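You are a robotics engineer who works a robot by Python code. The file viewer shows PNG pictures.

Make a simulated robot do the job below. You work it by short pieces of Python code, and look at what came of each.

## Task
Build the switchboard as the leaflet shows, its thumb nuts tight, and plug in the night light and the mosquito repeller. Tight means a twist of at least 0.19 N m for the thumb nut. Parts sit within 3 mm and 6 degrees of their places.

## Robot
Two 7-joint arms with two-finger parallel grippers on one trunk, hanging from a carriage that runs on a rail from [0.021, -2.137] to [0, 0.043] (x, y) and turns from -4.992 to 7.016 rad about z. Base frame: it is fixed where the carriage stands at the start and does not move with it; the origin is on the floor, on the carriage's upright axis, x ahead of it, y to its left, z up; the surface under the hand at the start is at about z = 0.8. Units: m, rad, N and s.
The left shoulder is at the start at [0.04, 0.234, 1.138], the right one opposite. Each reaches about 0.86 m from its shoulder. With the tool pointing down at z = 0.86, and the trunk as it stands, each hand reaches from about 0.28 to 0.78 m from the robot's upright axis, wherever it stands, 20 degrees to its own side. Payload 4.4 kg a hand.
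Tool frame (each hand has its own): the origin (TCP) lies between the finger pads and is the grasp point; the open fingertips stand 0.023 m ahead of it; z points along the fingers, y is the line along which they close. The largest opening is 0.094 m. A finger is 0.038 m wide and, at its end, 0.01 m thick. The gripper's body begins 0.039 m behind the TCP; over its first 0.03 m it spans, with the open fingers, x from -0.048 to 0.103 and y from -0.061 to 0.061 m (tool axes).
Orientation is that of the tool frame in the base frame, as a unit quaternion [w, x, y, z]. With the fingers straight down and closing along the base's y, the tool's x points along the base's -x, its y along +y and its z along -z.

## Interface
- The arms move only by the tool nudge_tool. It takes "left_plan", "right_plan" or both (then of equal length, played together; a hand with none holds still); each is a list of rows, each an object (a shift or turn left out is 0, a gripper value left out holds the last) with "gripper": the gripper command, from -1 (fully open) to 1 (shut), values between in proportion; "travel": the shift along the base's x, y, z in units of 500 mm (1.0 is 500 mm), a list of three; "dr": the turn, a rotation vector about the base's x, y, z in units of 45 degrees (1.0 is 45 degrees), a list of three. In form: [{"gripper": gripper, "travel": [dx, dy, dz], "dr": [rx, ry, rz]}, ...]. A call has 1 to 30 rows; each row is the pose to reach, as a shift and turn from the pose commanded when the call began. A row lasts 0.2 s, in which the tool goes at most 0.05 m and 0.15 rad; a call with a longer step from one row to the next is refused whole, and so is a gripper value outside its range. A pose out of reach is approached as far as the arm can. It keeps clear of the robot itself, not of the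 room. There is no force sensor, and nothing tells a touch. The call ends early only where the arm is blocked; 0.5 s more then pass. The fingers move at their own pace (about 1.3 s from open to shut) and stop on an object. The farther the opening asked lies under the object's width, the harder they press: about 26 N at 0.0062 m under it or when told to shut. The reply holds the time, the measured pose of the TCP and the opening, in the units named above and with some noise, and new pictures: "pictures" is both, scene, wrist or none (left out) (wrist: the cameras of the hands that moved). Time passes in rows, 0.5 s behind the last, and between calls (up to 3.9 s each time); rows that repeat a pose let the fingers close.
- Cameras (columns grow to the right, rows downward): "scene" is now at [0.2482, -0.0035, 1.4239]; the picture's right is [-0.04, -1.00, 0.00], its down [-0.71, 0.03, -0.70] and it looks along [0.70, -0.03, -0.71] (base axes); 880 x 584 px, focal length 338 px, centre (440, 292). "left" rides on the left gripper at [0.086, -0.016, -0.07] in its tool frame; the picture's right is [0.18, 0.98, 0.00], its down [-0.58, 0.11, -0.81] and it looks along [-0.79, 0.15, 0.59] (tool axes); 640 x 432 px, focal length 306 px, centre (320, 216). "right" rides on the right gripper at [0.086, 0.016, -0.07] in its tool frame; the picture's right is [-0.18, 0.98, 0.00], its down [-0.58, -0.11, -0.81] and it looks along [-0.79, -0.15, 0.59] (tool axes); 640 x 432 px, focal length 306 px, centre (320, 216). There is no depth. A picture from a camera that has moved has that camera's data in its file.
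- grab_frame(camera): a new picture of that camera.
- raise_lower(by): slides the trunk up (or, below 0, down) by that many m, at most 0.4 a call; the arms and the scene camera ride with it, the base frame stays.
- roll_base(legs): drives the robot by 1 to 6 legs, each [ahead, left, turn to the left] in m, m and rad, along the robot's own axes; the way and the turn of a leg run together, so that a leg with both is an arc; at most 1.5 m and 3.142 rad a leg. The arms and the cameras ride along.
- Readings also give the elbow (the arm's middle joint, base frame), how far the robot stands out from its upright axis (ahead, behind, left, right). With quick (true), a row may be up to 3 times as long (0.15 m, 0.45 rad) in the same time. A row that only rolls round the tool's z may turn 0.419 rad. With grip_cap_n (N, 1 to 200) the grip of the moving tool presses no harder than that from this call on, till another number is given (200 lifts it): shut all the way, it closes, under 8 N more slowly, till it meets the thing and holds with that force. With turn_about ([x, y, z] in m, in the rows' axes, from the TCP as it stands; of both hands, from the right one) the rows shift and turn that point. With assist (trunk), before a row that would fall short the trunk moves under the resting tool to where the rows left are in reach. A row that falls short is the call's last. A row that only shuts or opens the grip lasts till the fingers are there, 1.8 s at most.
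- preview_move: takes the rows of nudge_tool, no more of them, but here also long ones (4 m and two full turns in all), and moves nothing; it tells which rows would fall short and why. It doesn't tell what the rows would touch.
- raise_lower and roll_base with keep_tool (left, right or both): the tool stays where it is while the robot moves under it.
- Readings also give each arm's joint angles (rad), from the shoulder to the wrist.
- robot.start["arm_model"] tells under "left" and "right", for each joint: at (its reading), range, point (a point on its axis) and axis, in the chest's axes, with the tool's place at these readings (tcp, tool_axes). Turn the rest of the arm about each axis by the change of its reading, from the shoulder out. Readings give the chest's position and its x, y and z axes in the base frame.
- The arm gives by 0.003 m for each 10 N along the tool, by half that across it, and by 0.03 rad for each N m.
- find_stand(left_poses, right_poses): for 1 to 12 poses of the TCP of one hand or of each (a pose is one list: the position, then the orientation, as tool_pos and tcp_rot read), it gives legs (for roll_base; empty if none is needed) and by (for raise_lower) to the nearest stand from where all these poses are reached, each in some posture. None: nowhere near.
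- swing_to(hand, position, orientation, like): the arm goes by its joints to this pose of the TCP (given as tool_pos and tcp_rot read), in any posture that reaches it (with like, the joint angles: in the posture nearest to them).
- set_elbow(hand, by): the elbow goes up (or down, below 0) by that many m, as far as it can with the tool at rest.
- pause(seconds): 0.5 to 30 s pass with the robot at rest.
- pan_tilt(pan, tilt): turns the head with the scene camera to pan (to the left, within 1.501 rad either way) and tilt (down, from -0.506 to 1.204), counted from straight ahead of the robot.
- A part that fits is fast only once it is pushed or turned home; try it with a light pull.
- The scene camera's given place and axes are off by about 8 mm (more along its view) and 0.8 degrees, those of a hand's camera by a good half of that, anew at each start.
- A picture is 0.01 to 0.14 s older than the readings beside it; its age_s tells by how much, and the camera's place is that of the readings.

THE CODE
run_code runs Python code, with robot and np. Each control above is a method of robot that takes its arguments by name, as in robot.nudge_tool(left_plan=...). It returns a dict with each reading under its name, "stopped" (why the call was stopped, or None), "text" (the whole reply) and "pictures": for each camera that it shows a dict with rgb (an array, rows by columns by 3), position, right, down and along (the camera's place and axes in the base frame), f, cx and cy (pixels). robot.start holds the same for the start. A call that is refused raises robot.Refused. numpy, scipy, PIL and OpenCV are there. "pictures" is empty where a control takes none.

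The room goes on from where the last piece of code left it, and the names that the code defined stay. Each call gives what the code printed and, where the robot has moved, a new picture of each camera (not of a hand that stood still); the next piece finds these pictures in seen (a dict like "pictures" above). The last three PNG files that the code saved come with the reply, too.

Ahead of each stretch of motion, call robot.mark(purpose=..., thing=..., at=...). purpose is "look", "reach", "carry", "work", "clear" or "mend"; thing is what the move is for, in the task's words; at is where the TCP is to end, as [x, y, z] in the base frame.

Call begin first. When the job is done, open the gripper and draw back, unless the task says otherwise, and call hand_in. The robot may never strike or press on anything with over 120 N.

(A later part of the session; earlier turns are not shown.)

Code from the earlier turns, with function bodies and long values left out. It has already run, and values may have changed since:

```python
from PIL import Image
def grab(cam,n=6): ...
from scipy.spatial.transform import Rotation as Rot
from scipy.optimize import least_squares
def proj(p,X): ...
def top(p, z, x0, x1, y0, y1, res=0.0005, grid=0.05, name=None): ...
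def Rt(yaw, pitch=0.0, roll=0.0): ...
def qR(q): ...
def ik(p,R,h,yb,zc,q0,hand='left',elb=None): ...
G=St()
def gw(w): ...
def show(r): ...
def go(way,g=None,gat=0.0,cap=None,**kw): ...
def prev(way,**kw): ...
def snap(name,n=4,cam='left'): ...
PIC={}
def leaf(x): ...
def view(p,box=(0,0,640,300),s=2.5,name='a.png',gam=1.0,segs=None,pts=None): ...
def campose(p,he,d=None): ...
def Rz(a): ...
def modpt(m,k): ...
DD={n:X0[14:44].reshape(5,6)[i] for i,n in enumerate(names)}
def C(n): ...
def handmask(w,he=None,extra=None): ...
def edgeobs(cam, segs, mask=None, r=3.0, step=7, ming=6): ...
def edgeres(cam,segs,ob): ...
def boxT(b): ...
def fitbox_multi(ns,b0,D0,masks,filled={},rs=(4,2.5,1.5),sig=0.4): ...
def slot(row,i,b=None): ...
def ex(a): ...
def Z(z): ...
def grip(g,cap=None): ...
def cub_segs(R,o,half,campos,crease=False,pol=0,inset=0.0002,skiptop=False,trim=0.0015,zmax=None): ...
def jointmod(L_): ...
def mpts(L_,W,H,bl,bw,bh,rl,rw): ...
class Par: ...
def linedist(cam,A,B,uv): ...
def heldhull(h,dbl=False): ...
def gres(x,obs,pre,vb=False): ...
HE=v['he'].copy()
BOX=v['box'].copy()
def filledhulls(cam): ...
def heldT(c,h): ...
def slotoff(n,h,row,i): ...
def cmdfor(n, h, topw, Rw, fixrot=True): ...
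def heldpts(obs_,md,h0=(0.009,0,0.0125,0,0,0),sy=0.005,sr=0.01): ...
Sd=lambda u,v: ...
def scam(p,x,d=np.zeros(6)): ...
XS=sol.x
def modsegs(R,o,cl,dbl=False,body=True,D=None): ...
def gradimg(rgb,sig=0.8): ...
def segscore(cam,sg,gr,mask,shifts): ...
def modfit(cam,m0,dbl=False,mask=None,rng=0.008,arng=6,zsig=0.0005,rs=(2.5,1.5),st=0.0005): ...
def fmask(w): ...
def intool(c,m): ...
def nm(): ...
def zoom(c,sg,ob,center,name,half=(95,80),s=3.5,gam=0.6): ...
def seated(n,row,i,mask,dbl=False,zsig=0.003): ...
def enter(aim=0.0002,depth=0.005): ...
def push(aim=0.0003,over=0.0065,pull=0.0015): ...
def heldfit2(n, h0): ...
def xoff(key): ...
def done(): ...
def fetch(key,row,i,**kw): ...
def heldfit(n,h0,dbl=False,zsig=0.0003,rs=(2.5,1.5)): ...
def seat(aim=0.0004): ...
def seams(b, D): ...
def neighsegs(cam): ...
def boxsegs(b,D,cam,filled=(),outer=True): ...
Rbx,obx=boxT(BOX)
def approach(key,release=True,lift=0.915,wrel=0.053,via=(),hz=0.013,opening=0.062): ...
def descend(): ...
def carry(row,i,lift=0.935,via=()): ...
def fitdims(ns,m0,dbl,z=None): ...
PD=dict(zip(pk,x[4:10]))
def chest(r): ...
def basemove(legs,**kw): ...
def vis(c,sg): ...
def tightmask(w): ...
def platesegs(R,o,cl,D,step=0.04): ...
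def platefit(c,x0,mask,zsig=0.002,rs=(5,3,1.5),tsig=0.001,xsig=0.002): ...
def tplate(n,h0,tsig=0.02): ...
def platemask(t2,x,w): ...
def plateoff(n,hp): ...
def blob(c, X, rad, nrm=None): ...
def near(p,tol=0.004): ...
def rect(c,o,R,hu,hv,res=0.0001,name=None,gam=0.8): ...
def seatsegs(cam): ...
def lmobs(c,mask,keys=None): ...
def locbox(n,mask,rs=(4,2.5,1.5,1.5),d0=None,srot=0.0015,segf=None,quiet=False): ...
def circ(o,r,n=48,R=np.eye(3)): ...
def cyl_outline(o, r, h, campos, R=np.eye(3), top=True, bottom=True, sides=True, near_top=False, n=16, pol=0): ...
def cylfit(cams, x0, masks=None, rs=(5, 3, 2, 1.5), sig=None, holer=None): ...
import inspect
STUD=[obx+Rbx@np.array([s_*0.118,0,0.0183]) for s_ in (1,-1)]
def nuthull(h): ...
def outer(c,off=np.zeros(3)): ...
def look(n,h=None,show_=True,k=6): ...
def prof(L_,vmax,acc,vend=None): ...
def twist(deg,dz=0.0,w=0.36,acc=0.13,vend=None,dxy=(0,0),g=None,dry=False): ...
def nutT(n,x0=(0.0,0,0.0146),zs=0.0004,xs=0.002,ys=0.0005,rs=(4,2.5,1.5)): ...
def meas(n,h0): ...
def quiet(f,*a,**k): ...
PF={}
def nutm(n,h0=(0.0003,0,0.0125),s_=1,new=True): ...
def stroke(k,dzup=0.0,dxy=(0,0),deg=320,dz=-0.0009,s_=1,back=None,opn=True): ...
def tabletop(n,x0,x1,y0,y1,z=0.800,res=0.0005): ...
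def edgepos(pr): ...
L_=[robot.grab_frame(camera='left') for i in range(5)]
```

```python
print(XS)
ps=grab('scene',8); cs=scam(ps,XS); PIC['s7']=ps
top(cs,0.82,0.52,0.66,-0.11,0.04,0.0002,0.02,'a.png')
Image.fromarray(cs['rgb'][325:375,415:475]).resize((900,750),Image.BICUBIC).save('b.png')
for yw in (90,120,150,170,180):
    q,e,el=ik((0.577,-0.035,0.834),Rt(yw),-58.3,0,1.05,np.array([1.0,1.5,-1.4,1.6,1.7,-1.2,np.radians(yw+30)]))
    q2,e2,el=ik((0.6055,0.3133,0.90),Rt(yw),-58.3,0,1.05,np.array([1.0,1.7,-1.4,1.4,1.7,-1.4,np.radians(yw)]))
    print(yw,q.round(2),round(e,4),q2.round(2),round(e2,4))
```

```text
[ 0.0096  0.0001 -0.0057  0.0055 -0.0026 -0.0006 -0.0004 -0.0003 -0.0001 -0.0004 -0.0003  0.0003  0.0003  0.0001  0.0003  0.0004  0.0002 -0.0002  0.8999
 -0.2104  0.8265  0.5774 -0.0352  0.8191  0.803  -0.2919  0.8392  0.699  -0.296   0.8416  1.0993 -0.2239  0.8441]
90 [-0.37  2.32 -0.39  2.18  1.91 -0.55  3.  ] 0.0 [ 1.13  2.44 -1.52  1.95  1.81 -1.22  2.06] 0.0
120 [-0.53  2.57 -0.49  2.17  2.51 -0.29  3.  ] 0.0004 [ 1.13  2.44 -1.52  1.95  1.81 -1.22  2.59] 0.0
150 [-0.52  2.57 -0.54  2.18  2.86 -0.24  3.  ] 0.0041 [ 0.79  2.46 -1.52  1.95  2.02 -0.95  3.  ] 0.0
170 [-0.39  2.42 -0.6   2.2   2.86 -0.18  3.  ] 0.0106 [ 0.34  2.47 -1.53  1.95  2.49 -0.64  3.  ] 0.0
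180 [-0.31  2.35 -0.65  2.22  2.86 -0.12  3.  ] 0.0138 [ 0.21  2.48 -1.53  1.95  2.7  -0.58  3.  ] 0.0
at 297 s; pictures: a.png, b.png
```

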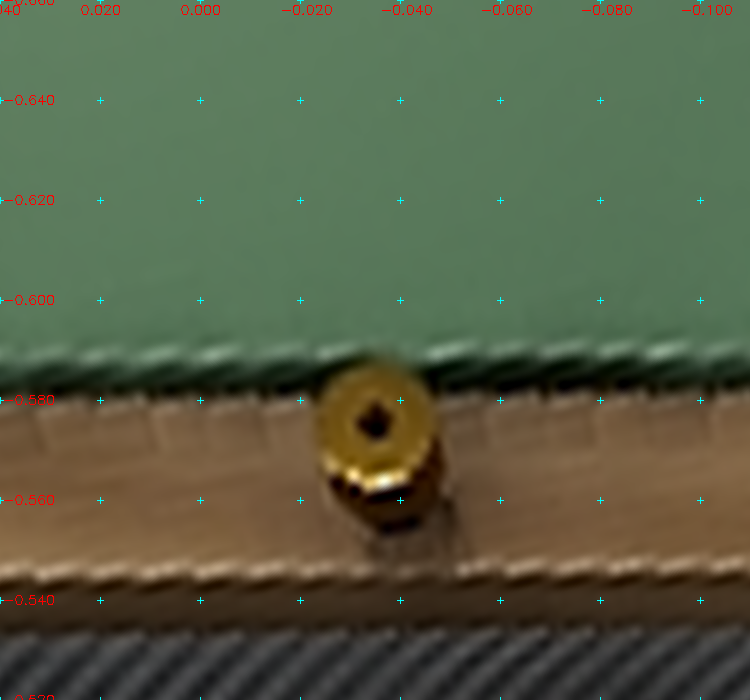

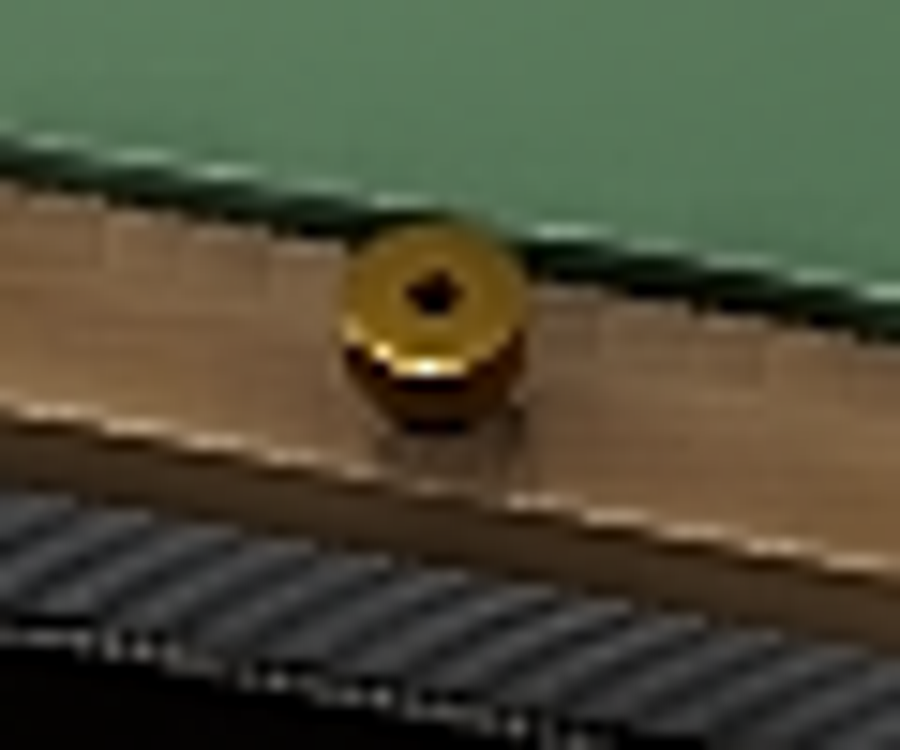

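```python
NUT2=np.array([0.5768,-0.035,0.8198])
way=[((0.836,0.363,0.935),Rt(-155)),((0.70,0.16,0.94),Rt(-78)),((0.5768,-0.030,0.90),Rt(-3)),((0.5768,-0.0345,0.868),Rt(0))]
prev(way,w=0.145)
robot.mark(purpose='reach',thing='thumb nut',at=[0.5768,-0.0345,0.868])
go(way,g=gw(0.043),gat=1.0,w=0.145,vend=0.01)
snap('o1',6); c=C('o1')
x,sg,ob=cylfit([c],[NUT2[0],NUT2[1],0.8198,0.0123,0.0103],[tightmask(PIC['o1']['w'])],rs=(7,4,2.5,1.5),sig=[1,1,0.0005,0.0002,0.0003])
print('in tool',(c['R'].T@(x[:3]-c['t'])*1000).round(2))
zoom(c,sg[0],ob[0],x[:3],'a.png',half=(95,80),s=4,gam=0.6)
```

```text
23 every row is in reach
t 302.8 stopped None cmd [ 0.5768 -0.0345  0.868 ] err mm [-0.5  0.2  2.4] rot deg [-0.23 -0.34  0.11] w 0.0428 q [1.011, 1.676, -1.105, 2.196, 1.555, -1.461, 1.552] chest z 1.0495
cyl [ 0.5756 -0.0355  0.8199] r,h [12.48 10.35] [36] sd [0.37 0.08 0.48 0.08 0.26]
in tool [ 1.01 -0.93 50.46]
at 303 s; pictures: scene, left, a.png
```

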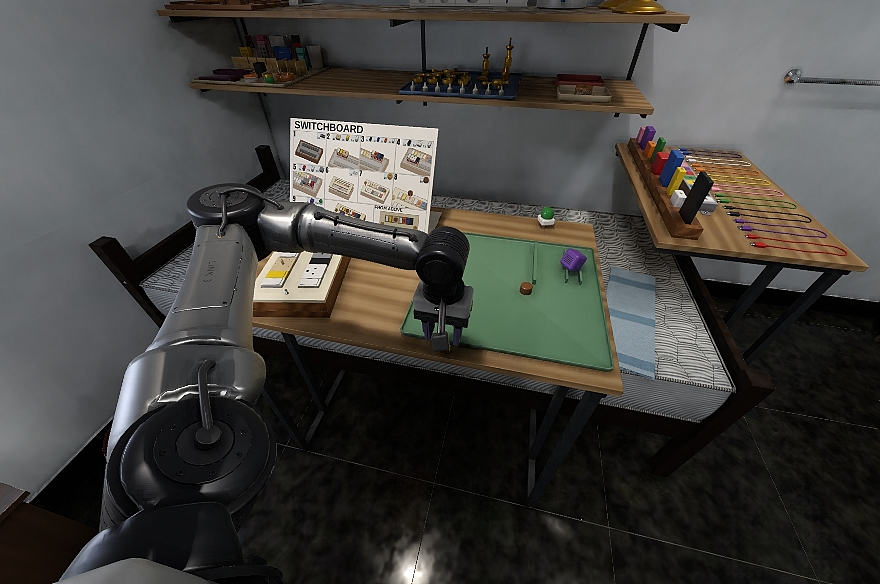

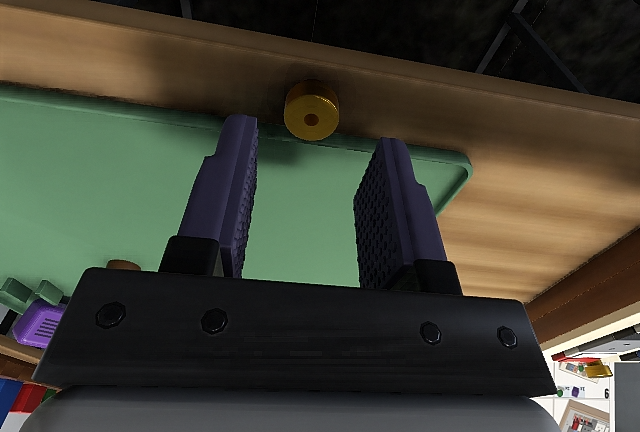

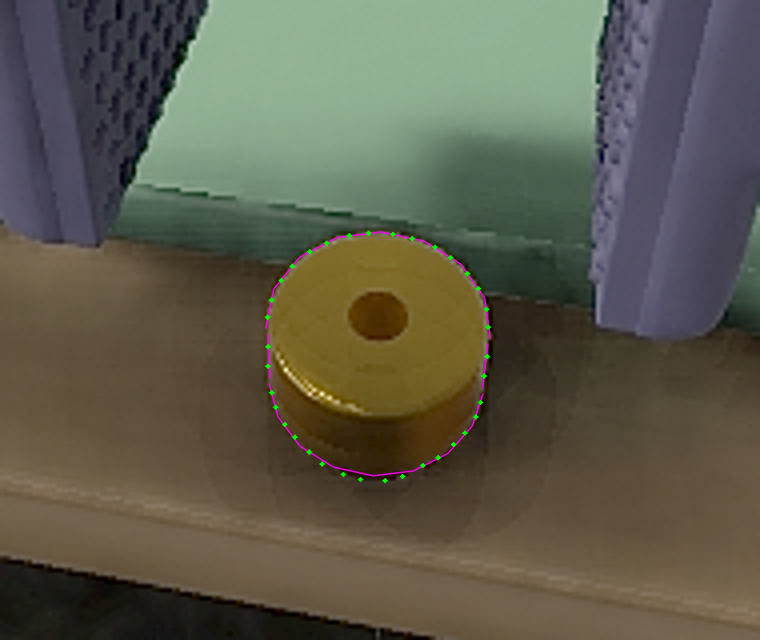

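```python
h,cc,sg,ob=nutT('o1',(0.0015,-0.001,0.0495),zs=0.002,xs=0.003,ys=0.002)
d=G.R@np.array([0.7*h[0],0.7*h[1],0]); tgt=np.r_[(G.p+d)[:2],G.p[2]-(h[2]-0.0138)]; print(tgt)
robot.mark(purpose='reach',thing='thumb nut',at=[float(a) for a in tgt])
go([(tgt,G.R)],g=gw(0.036),v=0.025,acc=0.01)
snap('o2',6); h,cc,sg,ob=nutT('o2',(0.0005,0,0.0138),zs=0.002,xs=0.003,ys=0.002,rs=(8,5,3,1.5))
zoom(cc,sg,ob,np.diag([1,-1,-1.])@h,'a.png',half=(95,80),s=4,gam=0.6)
```

```text
cyl [ 0.0024  0.0011 -0.0486] r,h [12.28 10.25] [36] sd [0.44 0.09 0.6  0.05 0.1 ]
nut in tool [ 2.4  -1.11 48.59] hole [ 1.88 -1.08 48.59] 3.25
[ 0.5751 -0.0353  0.8332]
t 303.7 stopped None cmd [ 0.5751 -0.0353  0.8332] err mm [-0.  -1.6  0.2] rot deg [-0.23 -0.34  0.11] w 0.0361 q [0.953, 1.656, -1.159, 2.189, 1.485, -1.372, 1.569] chest z 1.0495
cyl [ 0.0001  0.0003 -0.0137] r,h [12.27 10.23] [39] sd [0.43 0.08 0.41 0.05 0.1 ]
nut in tool [ 0.08 -0.31 13.7 ] hole [-0.54 -0.23 13.7 ] 3.24
at 304 s; pictures: scene, left, a.png
```

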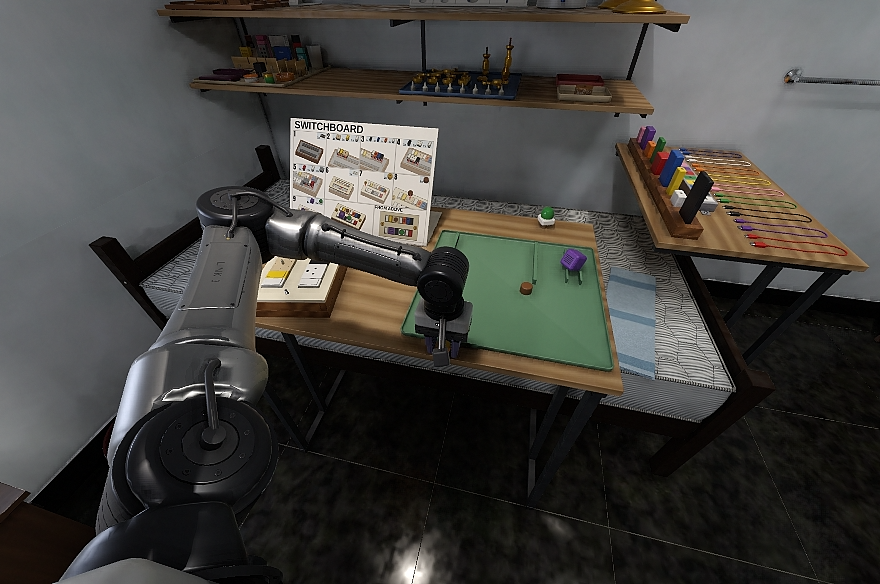

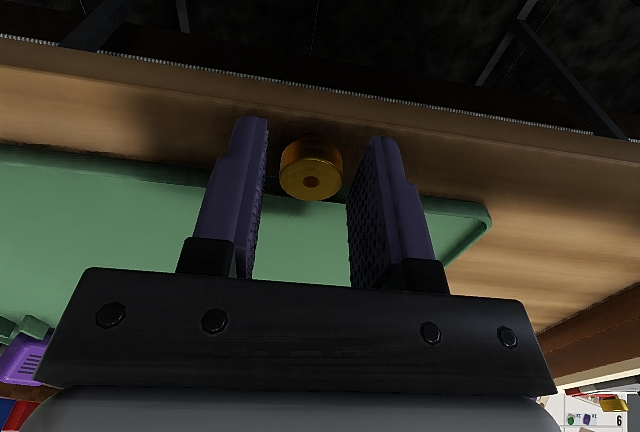

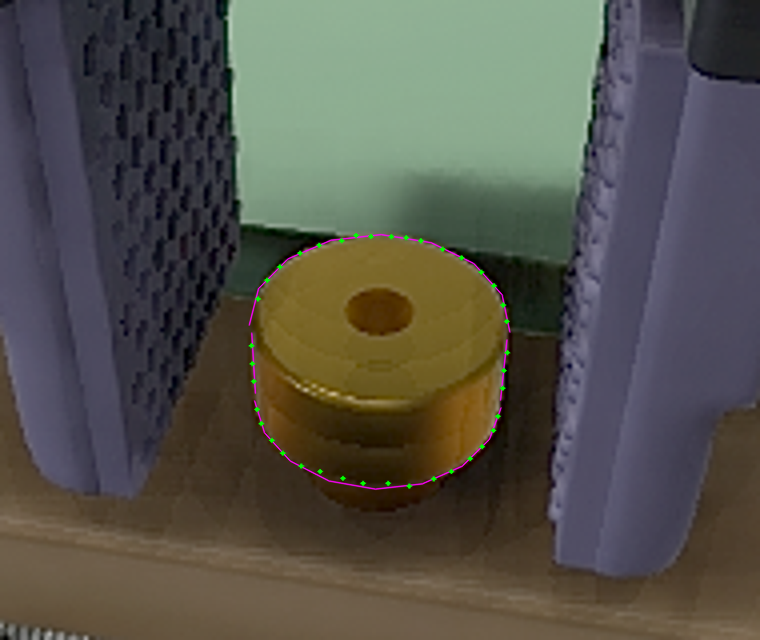

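```python
grip(1.0)
way=[((0.577,-0.02,0.905),Rt(10)),((STUD[1][0]-0.0003,STUD[1][1]-0.015,0.93),Rt(122)),((STUD[1][0]-0.0003,STUD[1][1]+0.0003,0.909),Rt(130))]
prev(way,w=0.145)
if G.last['left_width']>0.019:
    robot.mark(purpose='carry',thing='thumb nut',at=[float(a) for a in way[-1][0]])
    go(way,w=0.145,vend=0.008)
    snap('o3',6); c=C('o3'); print(G.last["left joints allow a turn about the tool's z of"])
    h2,cc,sg,ob=nutT('o3',(0.0001,0,0.0137))
    m=handmask(PIC['o3']['w'],extra=nuthull(h2))
    x,sg,ob=platefit(c,np.r_[obx+[0,-0.0004,0.0075],BOX[3]+0.003],m,zsig=0.0015)
    view(c,(60,0,580,330),2,'b.png',0.7,[a[:2] for a in sg],[o[2] for o in ob])
    zoom(c,None,None,STUD[1]+[0,0,0.01],'a.png',half=(60,60),s=7,gam=0.7)
    b=blob(c,np.r_[STUD[1][:2],x[2]+0.011],0.002); print('stud',b)
    print('nut bottom',c['t']+c['R']@(h2+[0,0,0.02]))
```

```text
t 304.6 stopped None cmd [ 0.5751 -0.0353  0.8332] err mm [ 0.1 -1.5  0.1] rot deg [-0.23 -0.34  0.11] w 0.0237 q [0.953, 1.656, -1.159, 2.189, 1.485, -1.372, 1.569] chest z 1.0495
19 every row is in reach
t 309.1 stopped None cmd [0.6052 0.3136 0.909 ] err mm [-0.7 -0.2  0.9] rot deg [0.41 0.06 0.1 ] w 0.0237 q [1.131, 2.452, -1.492, 1.953, 1.81, -1.264, 2.763] chest z 1.048
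[5.76, -0.175]
cyl [ 0.      0.0002 -0.0134] r,h [12.29 10.28] [23] sd [0.32 0.13 0.3  0.05 0.1 ]
nut in tool [ 0.02 -0.16 13.44] hole [-0.53 -0.1  13.44] 3.26
plate [0.7198 0.3396 0.8545] [12.99 -0.01  0.01] n 96 med 0.06 sd [0.26 0.21 0.27 2.11 0.98 0.97]
stud (array([0.6048, 0.313 , 0.8655]), np.float64(0.0023891969170879825))
nut bottom [0.6046 0.3134 0.8767]
at 309 s; pictures: scene, left, b.png, a.png
```

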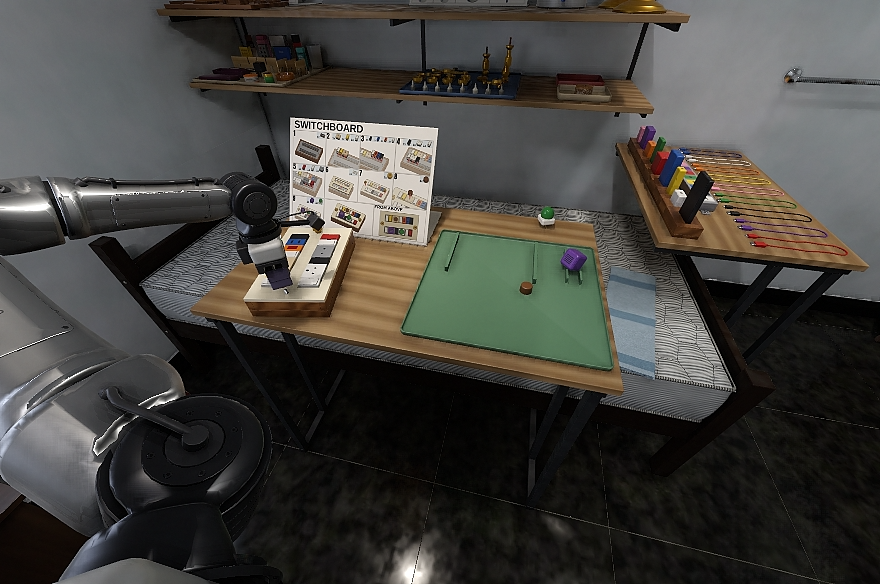

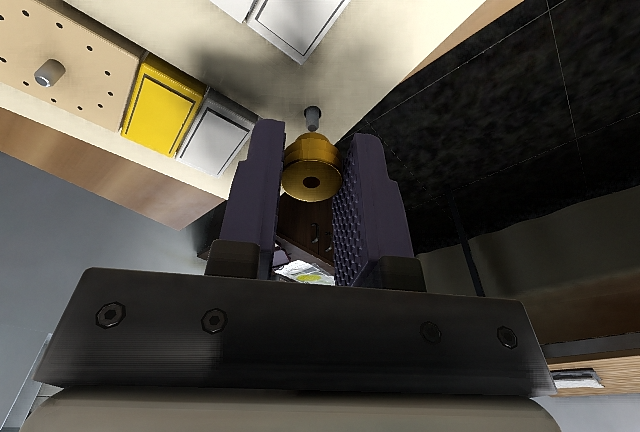

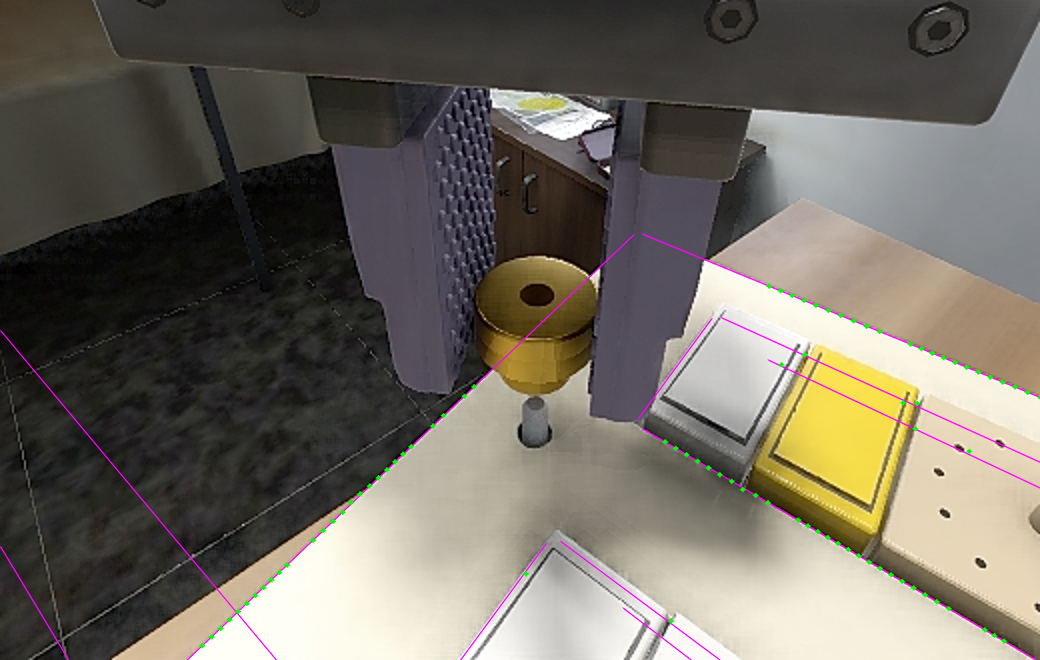

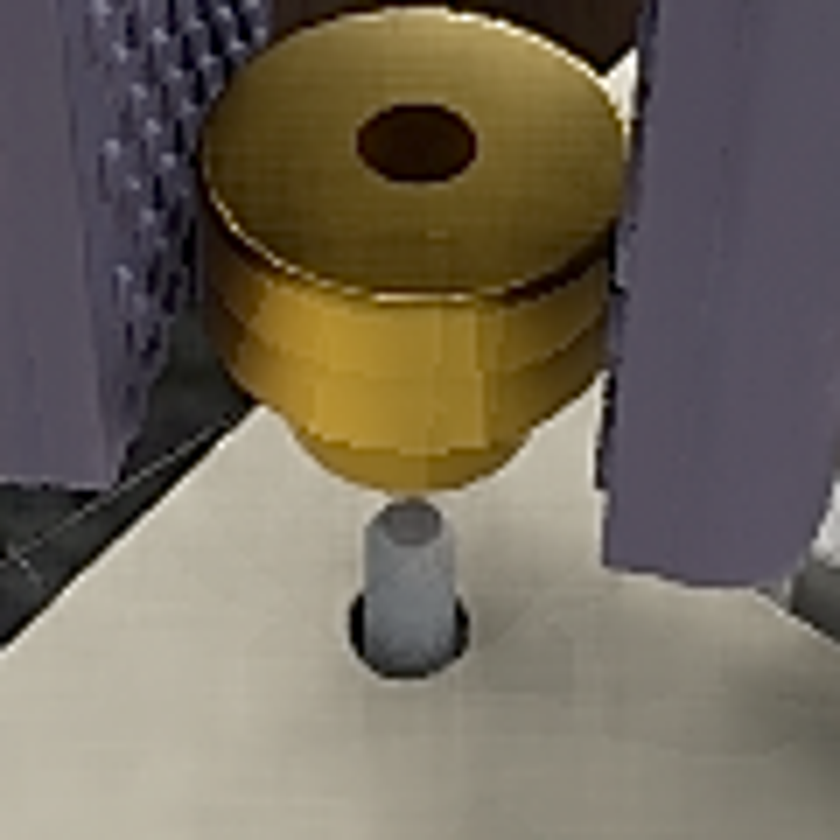

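```python
tgt=G.p+np.array([0.0003,-0.00045,-0.0138])
robot.mark(purpose='carry',thing='thumb nut',at=[float(a) for a in tgt])
go([(G.p+np.array([0.0003,-0.00045,-0.007]),G.R),(tgt,G.R)],v=0.005,acc=0.004,rad=0.002)
nutm('o4',(0,0,0.0135),s_=-1); nutm('o3',(0,0,0.0135),s_=-1,new=False); print(PF['o3']['tl'],PF['o4']['tl'])
zoom(C('o4'),None,None,STUD[1],'a.png',half=(70,60),s=6,gam=0.7)
```

```text
t 310.2 stopped None cmd [0.6055 0.3132 0.8952] err mm [ 0.7 -0.4  1.6] rot deg [ 0.41  0.06 -0.05] w 0.0237 q [1.136, 2.438, -1.527, 1.955, 1.789, -1.234, 2.772] chest z 1.0479
o4 yawcmd 130 nut top 28.21 side 0.27 | in tool [ 1.76 -0.45 11.34] | tcp-cmd z -0.68 | yaw lag -0.165 w 0.0237 n 24
o3 yawcmd 130 nut top 42.99 side 0.00 | in tool [ 0.36 -0.24 12.63] | tcp-cmd z 1.57 | yaw lag -0.225 w 0.0237 n 23
[-0.1184  0.0001  0.0556] [-0.1195  0.001   0.0396]
at 310 s; pictures: scene, left, a.png
```

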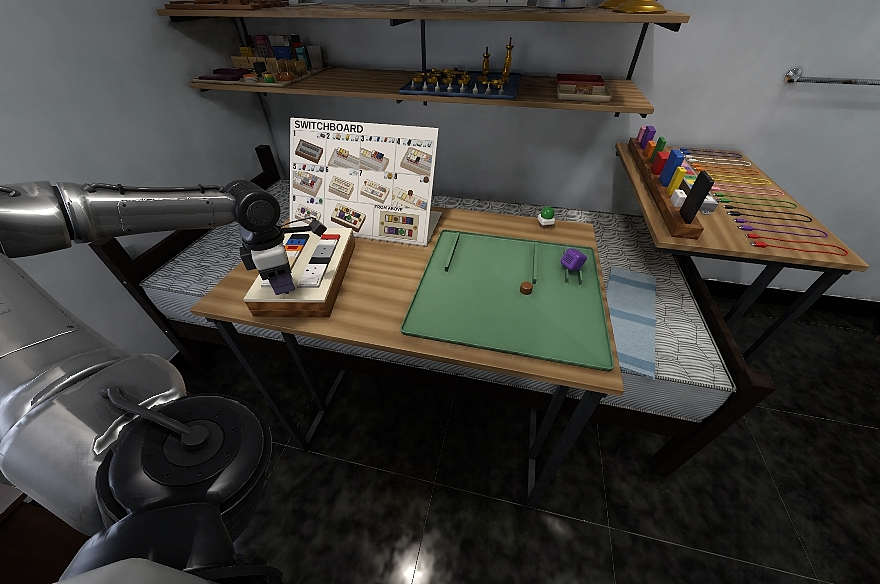

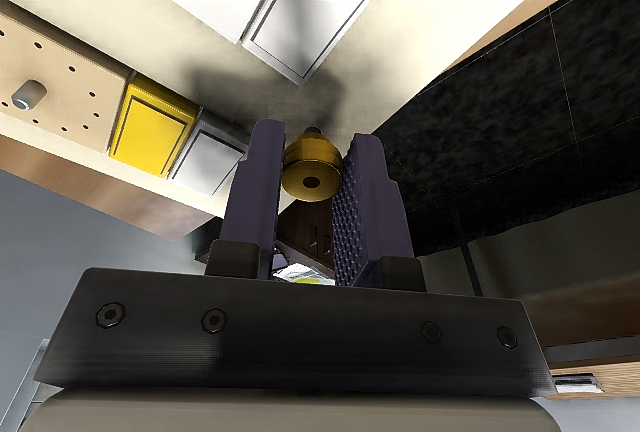

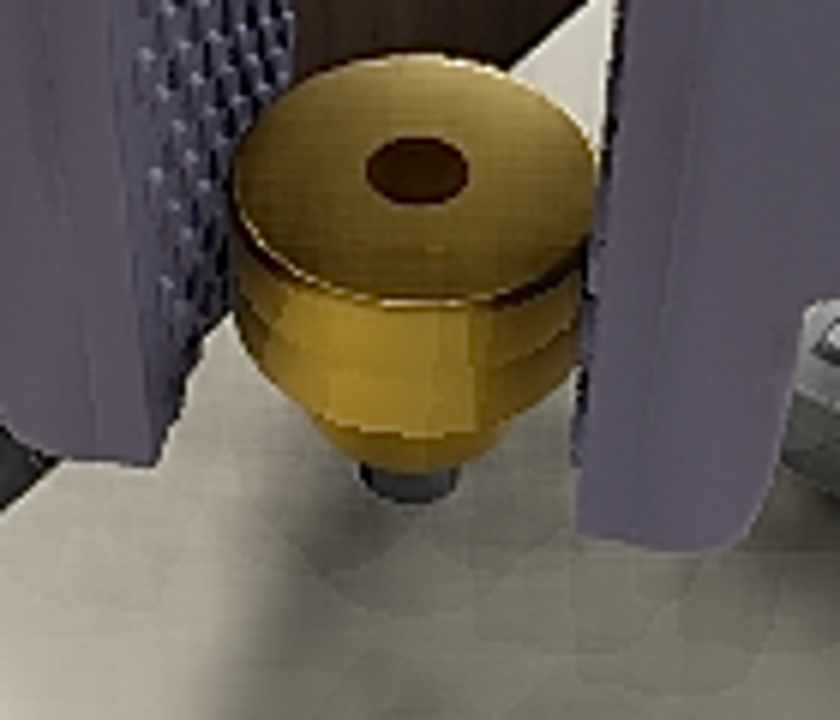

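```python
POFF=np.array([0.0,-0.0002,0.003])
def plateS(c,off):
    R=Rbx@Rz(off[2]); o=obx+Rbx@np.array([off[0],off[1],0.0073]); L_=PD['L']/2; W_=PD['W']/2; P_=lambda u,v,z=0:o+R@np.array([u,v,z]); cl=R.T@(cpos-o) if (cpos:=c)is not None else None
    S_=[]
    def line(a,b,out,z=0,n=7):
        for i in range(n): S_.append((P_(*(np.array(a)+(np.array(b)-a)*i/n),z),P_(*(np.array(a)+(np.array(b)-a)*(i+1)/n),z),R@np.r_[out,0],0))
    for s in(-1,1):
        line((s*L_,-W_+0.002),(s*L_,W_-0.002),(s,0),-PD['T'] if s*cl[0]>L_+0.01 else 0,4)
        line((-L_+0.002,s*W_),(L_-0.002,s*W_),(0,s),-PD['T'] if s*cl[1]>W_+0.01 else 0)
    return S_
def locp(ns,masks,fitoff=False,rs=(4,2.5,1.5),quiet_=False):
    global POFF
    ds=[np.array([0,0,0,0,0,0.]) for n in ns]; off=POFF.copy()
    for r_ in rs:
        pre=[campose(PIC[n],HE,d) for n,d in zip(ns,ds)]; lo=[lmobs(c,m) for c,m in zip(pre,masks)]
        obs=[edgeobs(c,plateS(c['position'],off),m,r_,step=9,ming=8) for c,m in zip(pre,masks)]
        def f(x):
            of=x[-3:]; out=[(of-POFF)/([0.001,0.001,0.01] if fitoff else [1e-4,1e-4,5e-4])]
            for i,n in enumerate(ns):
                d=x[6*i:6*i+6]; c=campose(PIC[n],HE,d)
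                e=np.r_[edgeres(c,plateS(pre[i]['position'],of),obs[i])/0.8,np.ravel([(proj(c,a[1])-a[2])/a[3] for a in lo[i]])]
                out+=[e/(1+e**2)**0.3,d[:3]/0.0015,d[3:5]/0.002,[d[5]/0.006]]
            return np.concatenate(out)
        so=least_squares(f,np.r_[np.concatenate(ds),off],x_scale=0.001); ds=[so.x[6*i:6*i+6] for i in range(len(ns))]; off=so.x[-3:]
    sd=np.sqrt(np.diag(np.linalg.inv(so.jac.T@so.jac)))
    for i,n in enumerate(ns):
        DD[n]=ds[i]; c=C(n)
        if not quiet_: print(n,'d',(ds[i]*1000).round(2),'sd',(sd[6*i:6*i+3]*1000).round(2),'edges',len(obs[i]),'med %.2f'%(np.median(abs(edgeres(c,plateS(c['position'],off),obs[i]))) if obs[i] else 0),'lm',len(lo[i]),'%.2f'%max([np.abs(proj(c,a[1])-a[2]).max() for a in lo[i]]+[0]),'tcp-cmd',((c['t']-PIC[n]['cmd'][0])*1000).round(2))
    if fitoff: POFF=off; print('POFF',off*1000,sd[-3:]*1000)
ns_=['m5c','m5a','m5m','o3','o4']
locp(ns_,[handmask(PIC[n]['w'],extra=nuthull(np.array([0.0003,0,0.013]))) for n in ns_],True)
for n in('o3','o4'):
    c=C(n); print(n,'nut top - stud axis',((c['t']+c['R']@np.array([-0.0002,-0.0001,0.0134])-STUD[1]+[0,0,0.011])*1000).round(2))
```

```text
m5c d [ 0.08 -0.17 -0.44  0.91  0.7  -1.41] sd [0.25 0.34 0.12] edges 79 med 0.05 lm 2 0.48 tcp-cmd [-0.53 -1.6   1.09]
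m5a d [-0.94  0.79 -1.62 -0.78 -0.31  6.12] sd [0.22 0.35 0.14] edges 47 med 0.10 lm 1 1.83 tcp-cmd [-0.16 -0.17  1.16]
m5m d [-0.52  0.26 -1.75 -1.2  -0.18  9.43] sd [0.2  0.54 0.28] edges 43 med 0.07 lm 2 0.86 tcp-cmd [ 0.06 -1.34  1.08]
o3 d [ 0.76 -1.    0.93  0.8  -0.71 -4.39] sd [0.15 0.26 0.25] edges 43 med 0.10 lm 9 0.17 tcp-cmd [ 0.05 -1.45  2.09]
o4 d [ 0.1  -0.56 -0.03  1.52 -0.37  2.21] sd [0.14 0.32 0.25] edges 41 med 0.07 lm 7 0.23 tcp-cmd [ 0.21 -1.03  1.59]
POFF [-0.2449 -0.0761  1.5491] [0.2226 0.1412 1.9396]
o3 nut top - stud axis [-0.29 -0.85 42.75]
o4 nut top - stud axis [ 0.15 -0.88 28.45]
at 310 s; pictures: none, as the robot has not moved
```

```python
def nutm2(n,h0=(0.0003,0,0.013),s_=-1,new=True):
    if new: snap(n,6)
    w=PIC[n]['w']; h0=np.array(h0); DD.pop(n,None); rd=np.degrees(Rot.from_matrix(C(n)['R']@PIC[n]['cmd'][1].T).as_rotvec())[2]
    h,cc,sg,ob=quiet(nutT,n,h0,zs=0.003,xs=0.003,ys=0.002,rs=(8,5,3,1.5))
    locp([n],[handmask(w,extra=nuthull(h))],quiet_=True); c=C(n)
    F=np.diag([1,-1,-1.]); b=blob(cc,F@h,0.0032); hb_=h if b is None else F@b[0]
    a=c['position']; d=c['t']+c['R']@hb_-a; ax=STUD[0 if s_>0 else 1][:2]; t=(ax-a[:2])@d[:2]/(d[:2]@d[:2]); X=a+t*d
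    lag=np.degrees(Rot.from_matrix(c['R']@PIC[n]['cmd'][1].T).as_rotvec())[2]; Rc=PIC[n]['cmd'][1]
    PF[n]=dict(z=X[2]-0.85495,h=h,lag=lag,flex=lag-rd)
    print(n,'yaw %.0f'%np.degrees(np.arctan2(-Rc[1,0],-Rc[0,0])),'nut top %.2f'%(PF[n]['z']*1000),'side %.2f'%(np.linalg.norm(X[:2]-ax)*1000),'| nut in tool',(h*1000).round(2),'| tcp-cmd',((c['t']-PIC[n]['cmd'][0])*1000).round(2),'| lag %.2f flex %.2f'%(lag,lag-rd),'w',w)
    return h
robot.mark(purpose='work',thing='thumb nut',at=[float(a) for a in G.p+[0,0,-0.006]])
go([(G.p+np.array([0.0,0.0002,-0.0053]),G.R)],v=0.004,acc=0.003); nutm2('o5')
twist(-324,-0.0009,w=0.40,acc=0.12); nutm2('o6')
quiet(grip,gw(0.034)); nutm2('o7')
zoom(C('o7'),None,None,STUD[1],'a.png',half=(70,60),s=6,gam=0.7)
```

```text
t 310.8 stopped None cmd [0.6055 0.3134 0.8899] err mm [ 0.4 -0.7  6.3] rot deg [ 0.41  0.06 -0.05] w 0.0237 q [1.138, 2.436, -1.534, 1.957, 1.785, -1.227, 2.773] chest z 1.0481
o5 yaw 130 nut top 24.34 side 0.32 | nut in tool [ 0.39 -0.18 13.44] | tcp-cmd [ 0.68 -1.4   3.86] | lag 0.10 flex 0.17 w 0.0237
t 314.6 stopped None cmd [0.6055 0.3134 0.889 ] err mm [ 1.3 -0.6  3.9] rot deg [0.38 0.3  0.11] w 0.0237 q [1.45, 2.426, -1.552, 1.953, 1.628, -1.489, -2.843] chest z 1.0501
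o6 yaw 166 nut top 23.39 side 0.18 | nut in tool [ 0.46 -0.23 13.27] | tcp-cmd [ 0.82 -0.27  3.27] | lag 0.51 flex 0.44 w 0.0237
o7 yaw 166 nut top 23.46 side 0.16 | nut in tool [ 0.54 -0.09 11.49] | tcp-cmd [ 0.6  -0.05  1.3 ] | lag 0.23 flex 0.14 w 0.0344
at 315 s; pictures: scene, left, a.png
```

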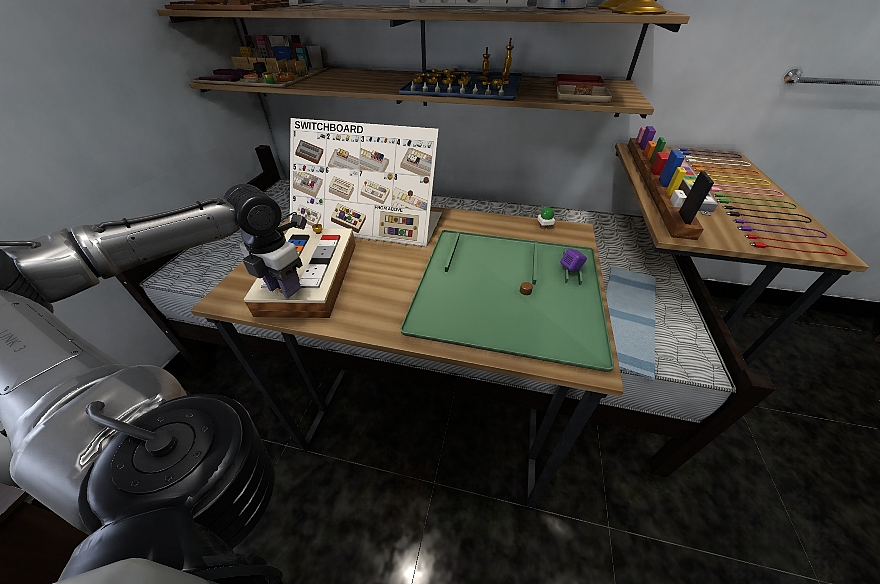

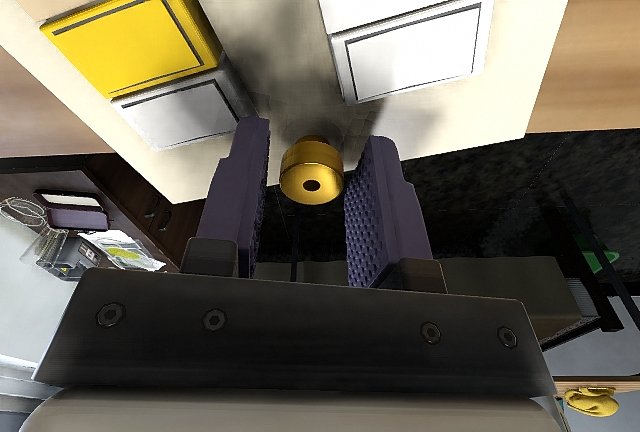

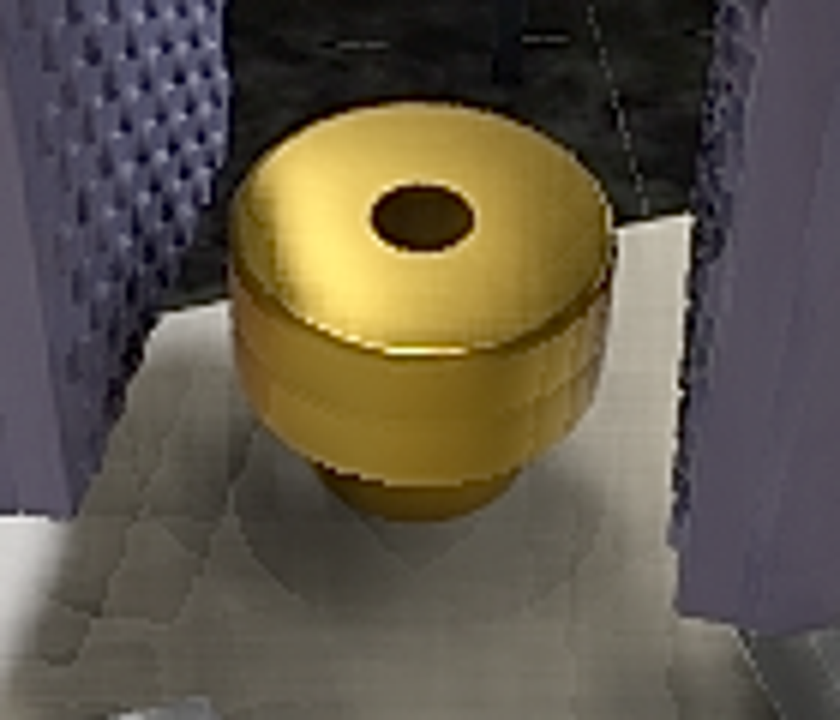

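```python
def stroke2(k,dzup=0.0,dxy=(0,0),deg=324,dz=-0.0009,back=None,w=0.40):
    twist(deg if back is None else back,dzup,w=0.41,acc=0.17,dxy=dxy); quiet(grip,1.0)
    nutm2(k+'a')
    r=twist(-deg,dz,w=w,acc=0.15); nutm2(k+'b')
    quiet(grip,gw(0.034)); nutm2(k+'c')
robot.mark(purpose='work',thing='thumb nut',at=[0.6057,0.3133,0.888])
stroke2('k1',0.0014,(0.0001,0.0))
if 22.1<PF['k1c']['z']*1000<22.9:
    stroke2('k2')
    if 21.2<PF['k2c']['z']*1000<22.0: stroke2('k3')
```

```text
t 318.7 stopped None cmd [0.6056 0.3134 0.8904] err mm [-0.7 -1.   3.4] rot deg [ 0.62 -0.03  0.1 ] w 0.0344 q [1.159, 2.433, -1.539, 1.958, 1.768, -1.241, 2.784] chest z 1.049
k1a yaw 130 nut top 23.47 side 0.32 | nut in tool [ 0.36 -0.08 12.93] | tcp-cmd [ 0.4  -1.26  1.64] | lag 0.15 flex 0.14 w 0.0237
t 323.1 stopped None cmd [0.6056 0.3134 0.8895] err mm [ 0.2 -0.8  2. ] rot deg [ 0.61  0.27 -0.14] w 0.0236 q [1.428, 2.426, -1.543, 1.953, 1.642, -1.478, -2.847] chest z 1.0461
k1b yaw 166 nut top 22.54 side 0.11 | nut in tool [ 0.45 -0.19 12.8 ] | tcp-cmd [ 0.53 -0.23  1.22] | lag 0.33 flex 0.43 w 0.0236
k1c yaw 166 nut top 22.61 side 0.19 | nut in tool [ 0.07 -0.97 11.87] | tcp-cmd [ 0.67 -1.05  0.22] | lag -0.18 flex 0.05 w 0.0339
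t 327.6 stopped None cmd [0.6056 0.3134 0.8895] err mm [ 1.2 -1.6  0.7] rot deg [ 0.51  0.01 -0.05] w 0.0339 q [1.164, 2.431, -1.543, 1.953, 1.77, -1.243, 2.777] chest z 1.0481
k2a yaw 130 nut top 22.46 side 0.40 | nut in tool [ 0.25 -0.25 12.04] | tcp-cmd [ 0.77 -1.67  1.17] | lag 0.10 flex 0.17 w 0.024
t 331.9 stopped None cmd [0.6056 0.3134 0.8886] err mm [ 1.2 -1.5  0.7] rot deg [ 0.48  0.17 -0.36] w 0.024 q [1.456, 2.426, -1.567, 1.955, 1.62, -1.48, -2.847] chest z 1.0516
k2b yaw 166 nut top 21.67 side 0.06 | nut in tool [ 0.1  -0.18 12.41] | tcp-cmd [ 0.93 -0.32  0.9 ] | lag 0.36 flex 0.62 w 0.024
k2c yaw 166 nut top 21.74 side 0.10 | nut in tool [ 0.82 -1.01 12.52] | tcp-cmd [-0.19 -0.97  0.85] | lag -0.23 flex 0.07 w 0.0342
t 336.5 stopped None cmd [0.6056 0.3134 0.8886] err mm [-0.4 -0.7  3.4] rot deg [0.56 0.12 0.1 ] w 0.0342 q [1.178, 2.431, -1.546, 1.953, 1.759, -1.255, 2.784] chest z 1.0486
k3a yaw 130 nut top 21.58 side 0.39 | nut in tool [ 0.11  0.06 13.51] | tcp-cmd [ 0.23 -1.05  1.5 ] | lag -0.14 flex 0.08 w 0.024
t 340.8 stopped None cmd [0.6056 0.3134 0.8877] err mm [-0.6 -1.8  0.8] rot deg [ 0.37  0.19 -0.14] w 0.024 q [1.436, 2.426, -1.545, 1.953, 1.637, -1.484, -2.845] chest z 1.0444
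k3b yaw 166 nut top 20.74 side 0.02 | nut in tool [ 0.9  -0.19 12.62] | tcp-cmd [ 0.27 -0.13  1.22] | lag 0.76 flex 0.87 w 0.024
k3c yaw 166 nut top 20.76 side 0.27 | nut in tool [-0.05 -1.45 12.89] | tcp-cmd [ 0.76 -1.4   1.27] | lag -0.05 flex 0.06 w 0.0338
at 342 s; pictures: scene
```

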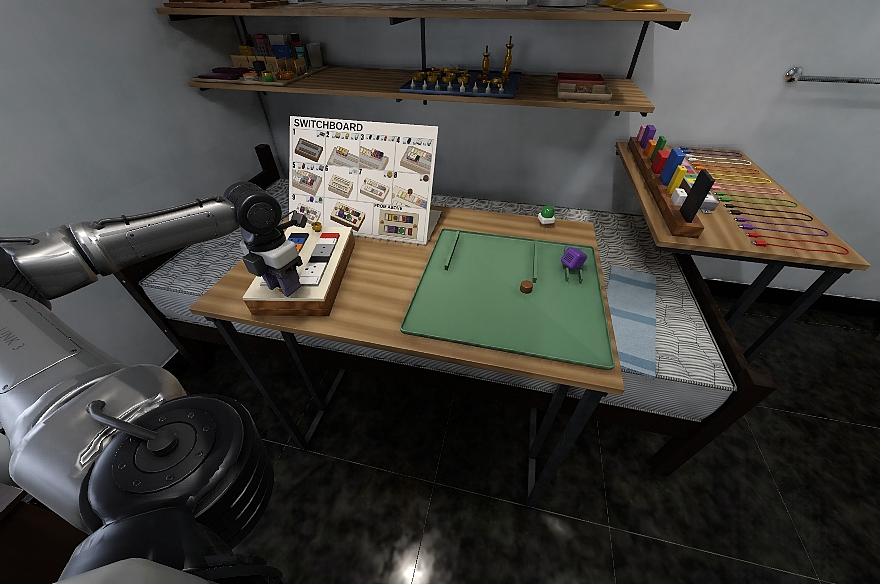

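```python
robot.mark(purpose='work',thing='thumb nut',at=[0.6056,0.3137,0.887])
stroke2('k4',0.0002,(0.0,0.0003),deg=260,dz=-0.0007,w=0.3)
zoom(C('k4c'),None,None,STUD[1],'a.png',half=(70,60),s=6,gam=0.7)
```

```text
t 344.6 stopped None cmd [0.6056 0.3137 0.8879] err mm [ 0.3 -0.9  2.4] rot deg [ 0.22 -0.54  0.33] w 0.0338 q [1.196, 2.438, -1.538, 1.958, 1.756, -1.264, 1.669] chest z 1.0442
k4a yaw 66 nut top 20.94 side 0.06 | nut in tool [ 0.88 -0.18 13.11] | tcp-cmd [-0.43 -0.67  1.57] | lag 0.23 flex 0.18 w 0.0233
t 349.4 stopped None cmd [0.6056 0.3137 0.8872] err mm [0.4 0.1 1.9] rot deg [0.16 0.33 0.22] w 0.0237 q [1.424, 2.428, -1.541, 1.951, 1.649, -1.475, -2.845] chest z 1.0426
k4b yaw 166 nut top 20.31 side 0.15 | nut in tool [ 0.9  -0.18 12.5 ] | tcp-cmd [ 0.33 -0.43  1.21] | lag 0.51 flex 0.40 w 0.0237
k4c yaw 166 nut top 20.38 side 0.13 | nut in tool [ 0.5  -0.19 12.89] | tcp-cmd [ 0.34 -0.4   1.22] | lag 0.15 flex 0.11 w 0.0338
at 350 s; pictures: scene, a.png
```

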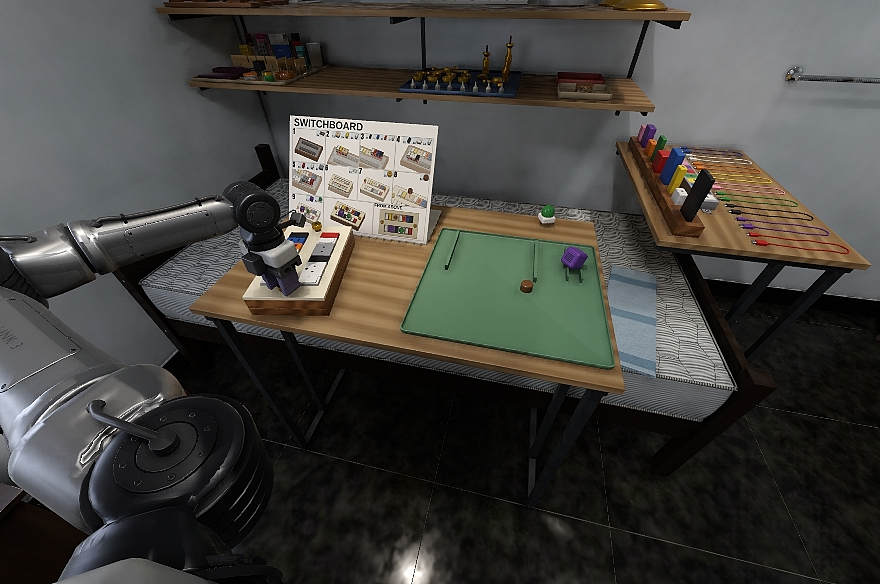

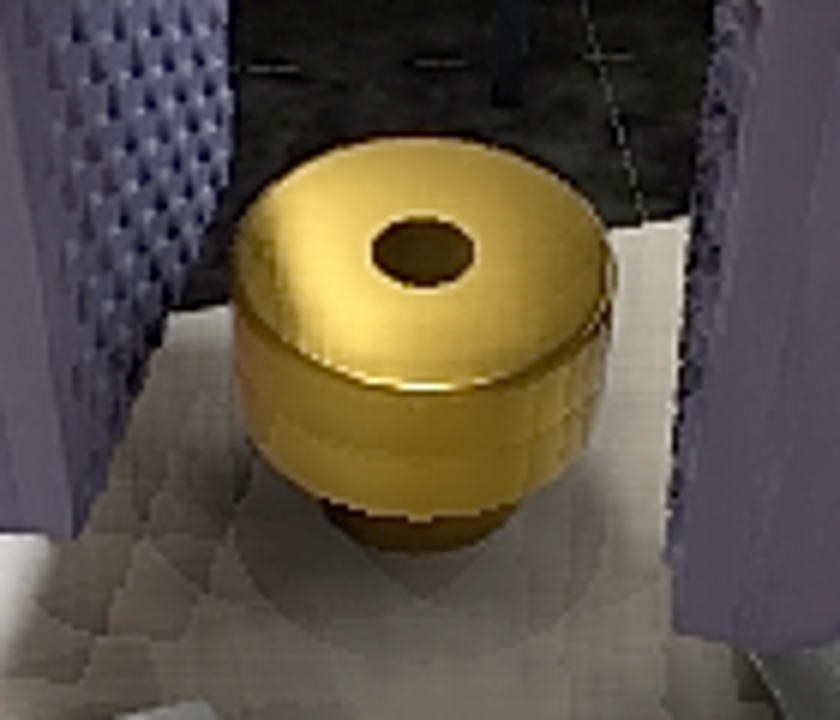

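```python
robot.mark(purpose='work',thing='thumb nut',at=[float(a) for a in G.p])
twist(40,0,w=0.41,acc=0.17); quiet(grip,1.0)
rows=[{'travel':[0,0,0],'dr':[0.0,0.0,-a/45],'gripper':1.0} for a in (5,13,22,31,40)]
r=robot.nudge_tool(left_plan=rows,pictures='wrist'); p2=robot.grab_frame(camera='left')['pictures']['left']
G.R=Rz(np.radians(-40))@G.R; G.last=r; show(r)
def reg(n,p):
    p=dict(p); p['name']=n; p['cmd']=(G.p.copy(),G.R.copy()); p['meas']=(np.array(G.last['left_tool_pos']),qR(G.last['left_tcp_rot'])); p['w']=G.last['left_width']; p['q']=G.last['left_joint angles']; PIC[n]=p
reg('k5i',r['pictures']['left']); reg('k5j',p2); snap('k5b',6); print(r['pictures']['left'].get('age_s'))
quiet(grip,gw(0.034)); snap('k5c',6)
for n in('k5i','k5j','k5b','k5c'): nutm2(n,new=False)
```

```text
t 351.7 stopped None cmd [0.6056 0.3137 0.8872] err mm [ 0.7 -0.4  1.7] rot deg [-0.08  0.33  0.24] w 0.0338 q [1.428, 2.426, -1.56, 1.95, 1.646, -1.459, -2.149] chest z 1.05
t 354.0 stopped None cmd [0.6056 0.3137 0.8872] err mm [0.4 0.1 1.7] rot deg [0.27 0.31 0.22] w 0.0238 q [1.426, 2.428, -1.553, 1.951, 1.642, -1.466, -2.845] chest z 1.0472
0.085
k5i yaw 166 nut top 20.32 side 0.08 | nut in tool [ 0.84 -0.19 12.36] | tcp-cmd [ 0.33 -0.46  0.99] | lag 0.76 flex 0.63 w 0.0238
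k5j yaw 166 nut top 20.32 side 0.08 | nut in tool [ 0.83 -0.19 12.37] | tcp-cmd [ 0.33 -0.46  0.99] | lag 0.76 flex 0.63 w 0.0238
k5b yaw 166 nut top 20.32 side 0.08 | nut in tool [ 0.82 -0.18 12.37] | tcp-cmd [ 0.33 -0.46  0.99] | lag 0.76 flex 0.63 w 0.0238
k5c yaw 166 nut top 20.42 side 0.02 | nut in tool [ 0.59 -0.15 12.57] | tcp-cmd [ 0.23 -0.5   0.95] | lag -0.26 flex -0.01 w 0.0338
at 355 s; pictures: scene
```

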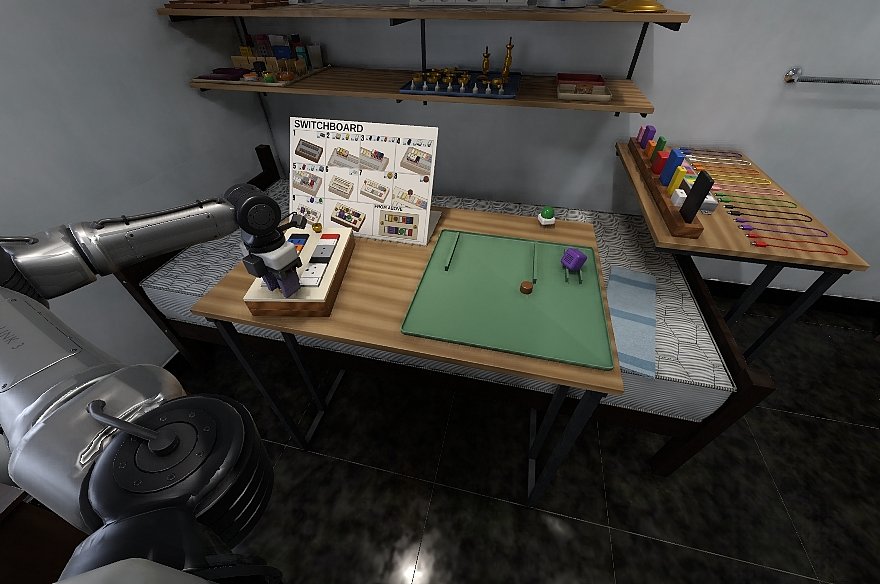

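```python
ps=grab('scene',10); cs=scam(ps,XS); PIC['s8']=ps
top(cs,0.82,0.72,0.86,-0.25,-0.10,0.0002,0.02,'a.png')
Image.fromarray(cs['rgb'][195:305,500:610]).resize((990,990),Image.BICUBIC).save('b.png')
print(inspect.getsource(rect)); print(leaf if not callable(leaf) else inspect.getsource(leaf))
f=view(PIC['n9'],(380,60,640,330),4,'c.png',1.2)
```

```text
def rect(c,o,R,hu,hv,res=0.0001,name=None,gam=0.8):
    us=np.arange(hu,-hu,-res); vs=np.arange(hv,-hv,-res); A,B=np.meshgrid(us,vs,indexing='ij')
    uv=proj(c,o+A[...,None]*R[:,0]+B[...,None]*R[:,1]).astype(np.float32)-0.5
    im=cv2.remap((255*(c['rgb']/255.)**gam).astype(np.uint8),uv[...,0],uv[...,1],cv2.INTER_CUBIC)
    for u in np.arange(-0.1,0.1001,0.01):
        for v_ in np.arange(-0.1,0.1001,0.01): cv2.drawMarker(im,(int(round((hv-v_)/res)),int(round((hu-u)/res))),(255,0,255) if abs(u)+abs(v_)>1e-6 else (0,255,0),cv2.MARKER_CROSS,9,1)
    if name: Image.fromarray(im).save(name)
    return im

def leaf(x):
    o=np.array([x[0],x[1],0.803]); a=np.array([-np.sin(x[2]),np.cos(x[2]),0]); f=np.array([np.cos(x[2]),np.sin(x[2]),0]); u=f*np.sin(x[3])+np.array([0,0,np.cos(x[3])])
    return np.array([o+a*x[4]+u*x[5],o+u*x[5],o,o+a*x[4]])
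at 355 s; pictures: a.png, b.png, c.png
```

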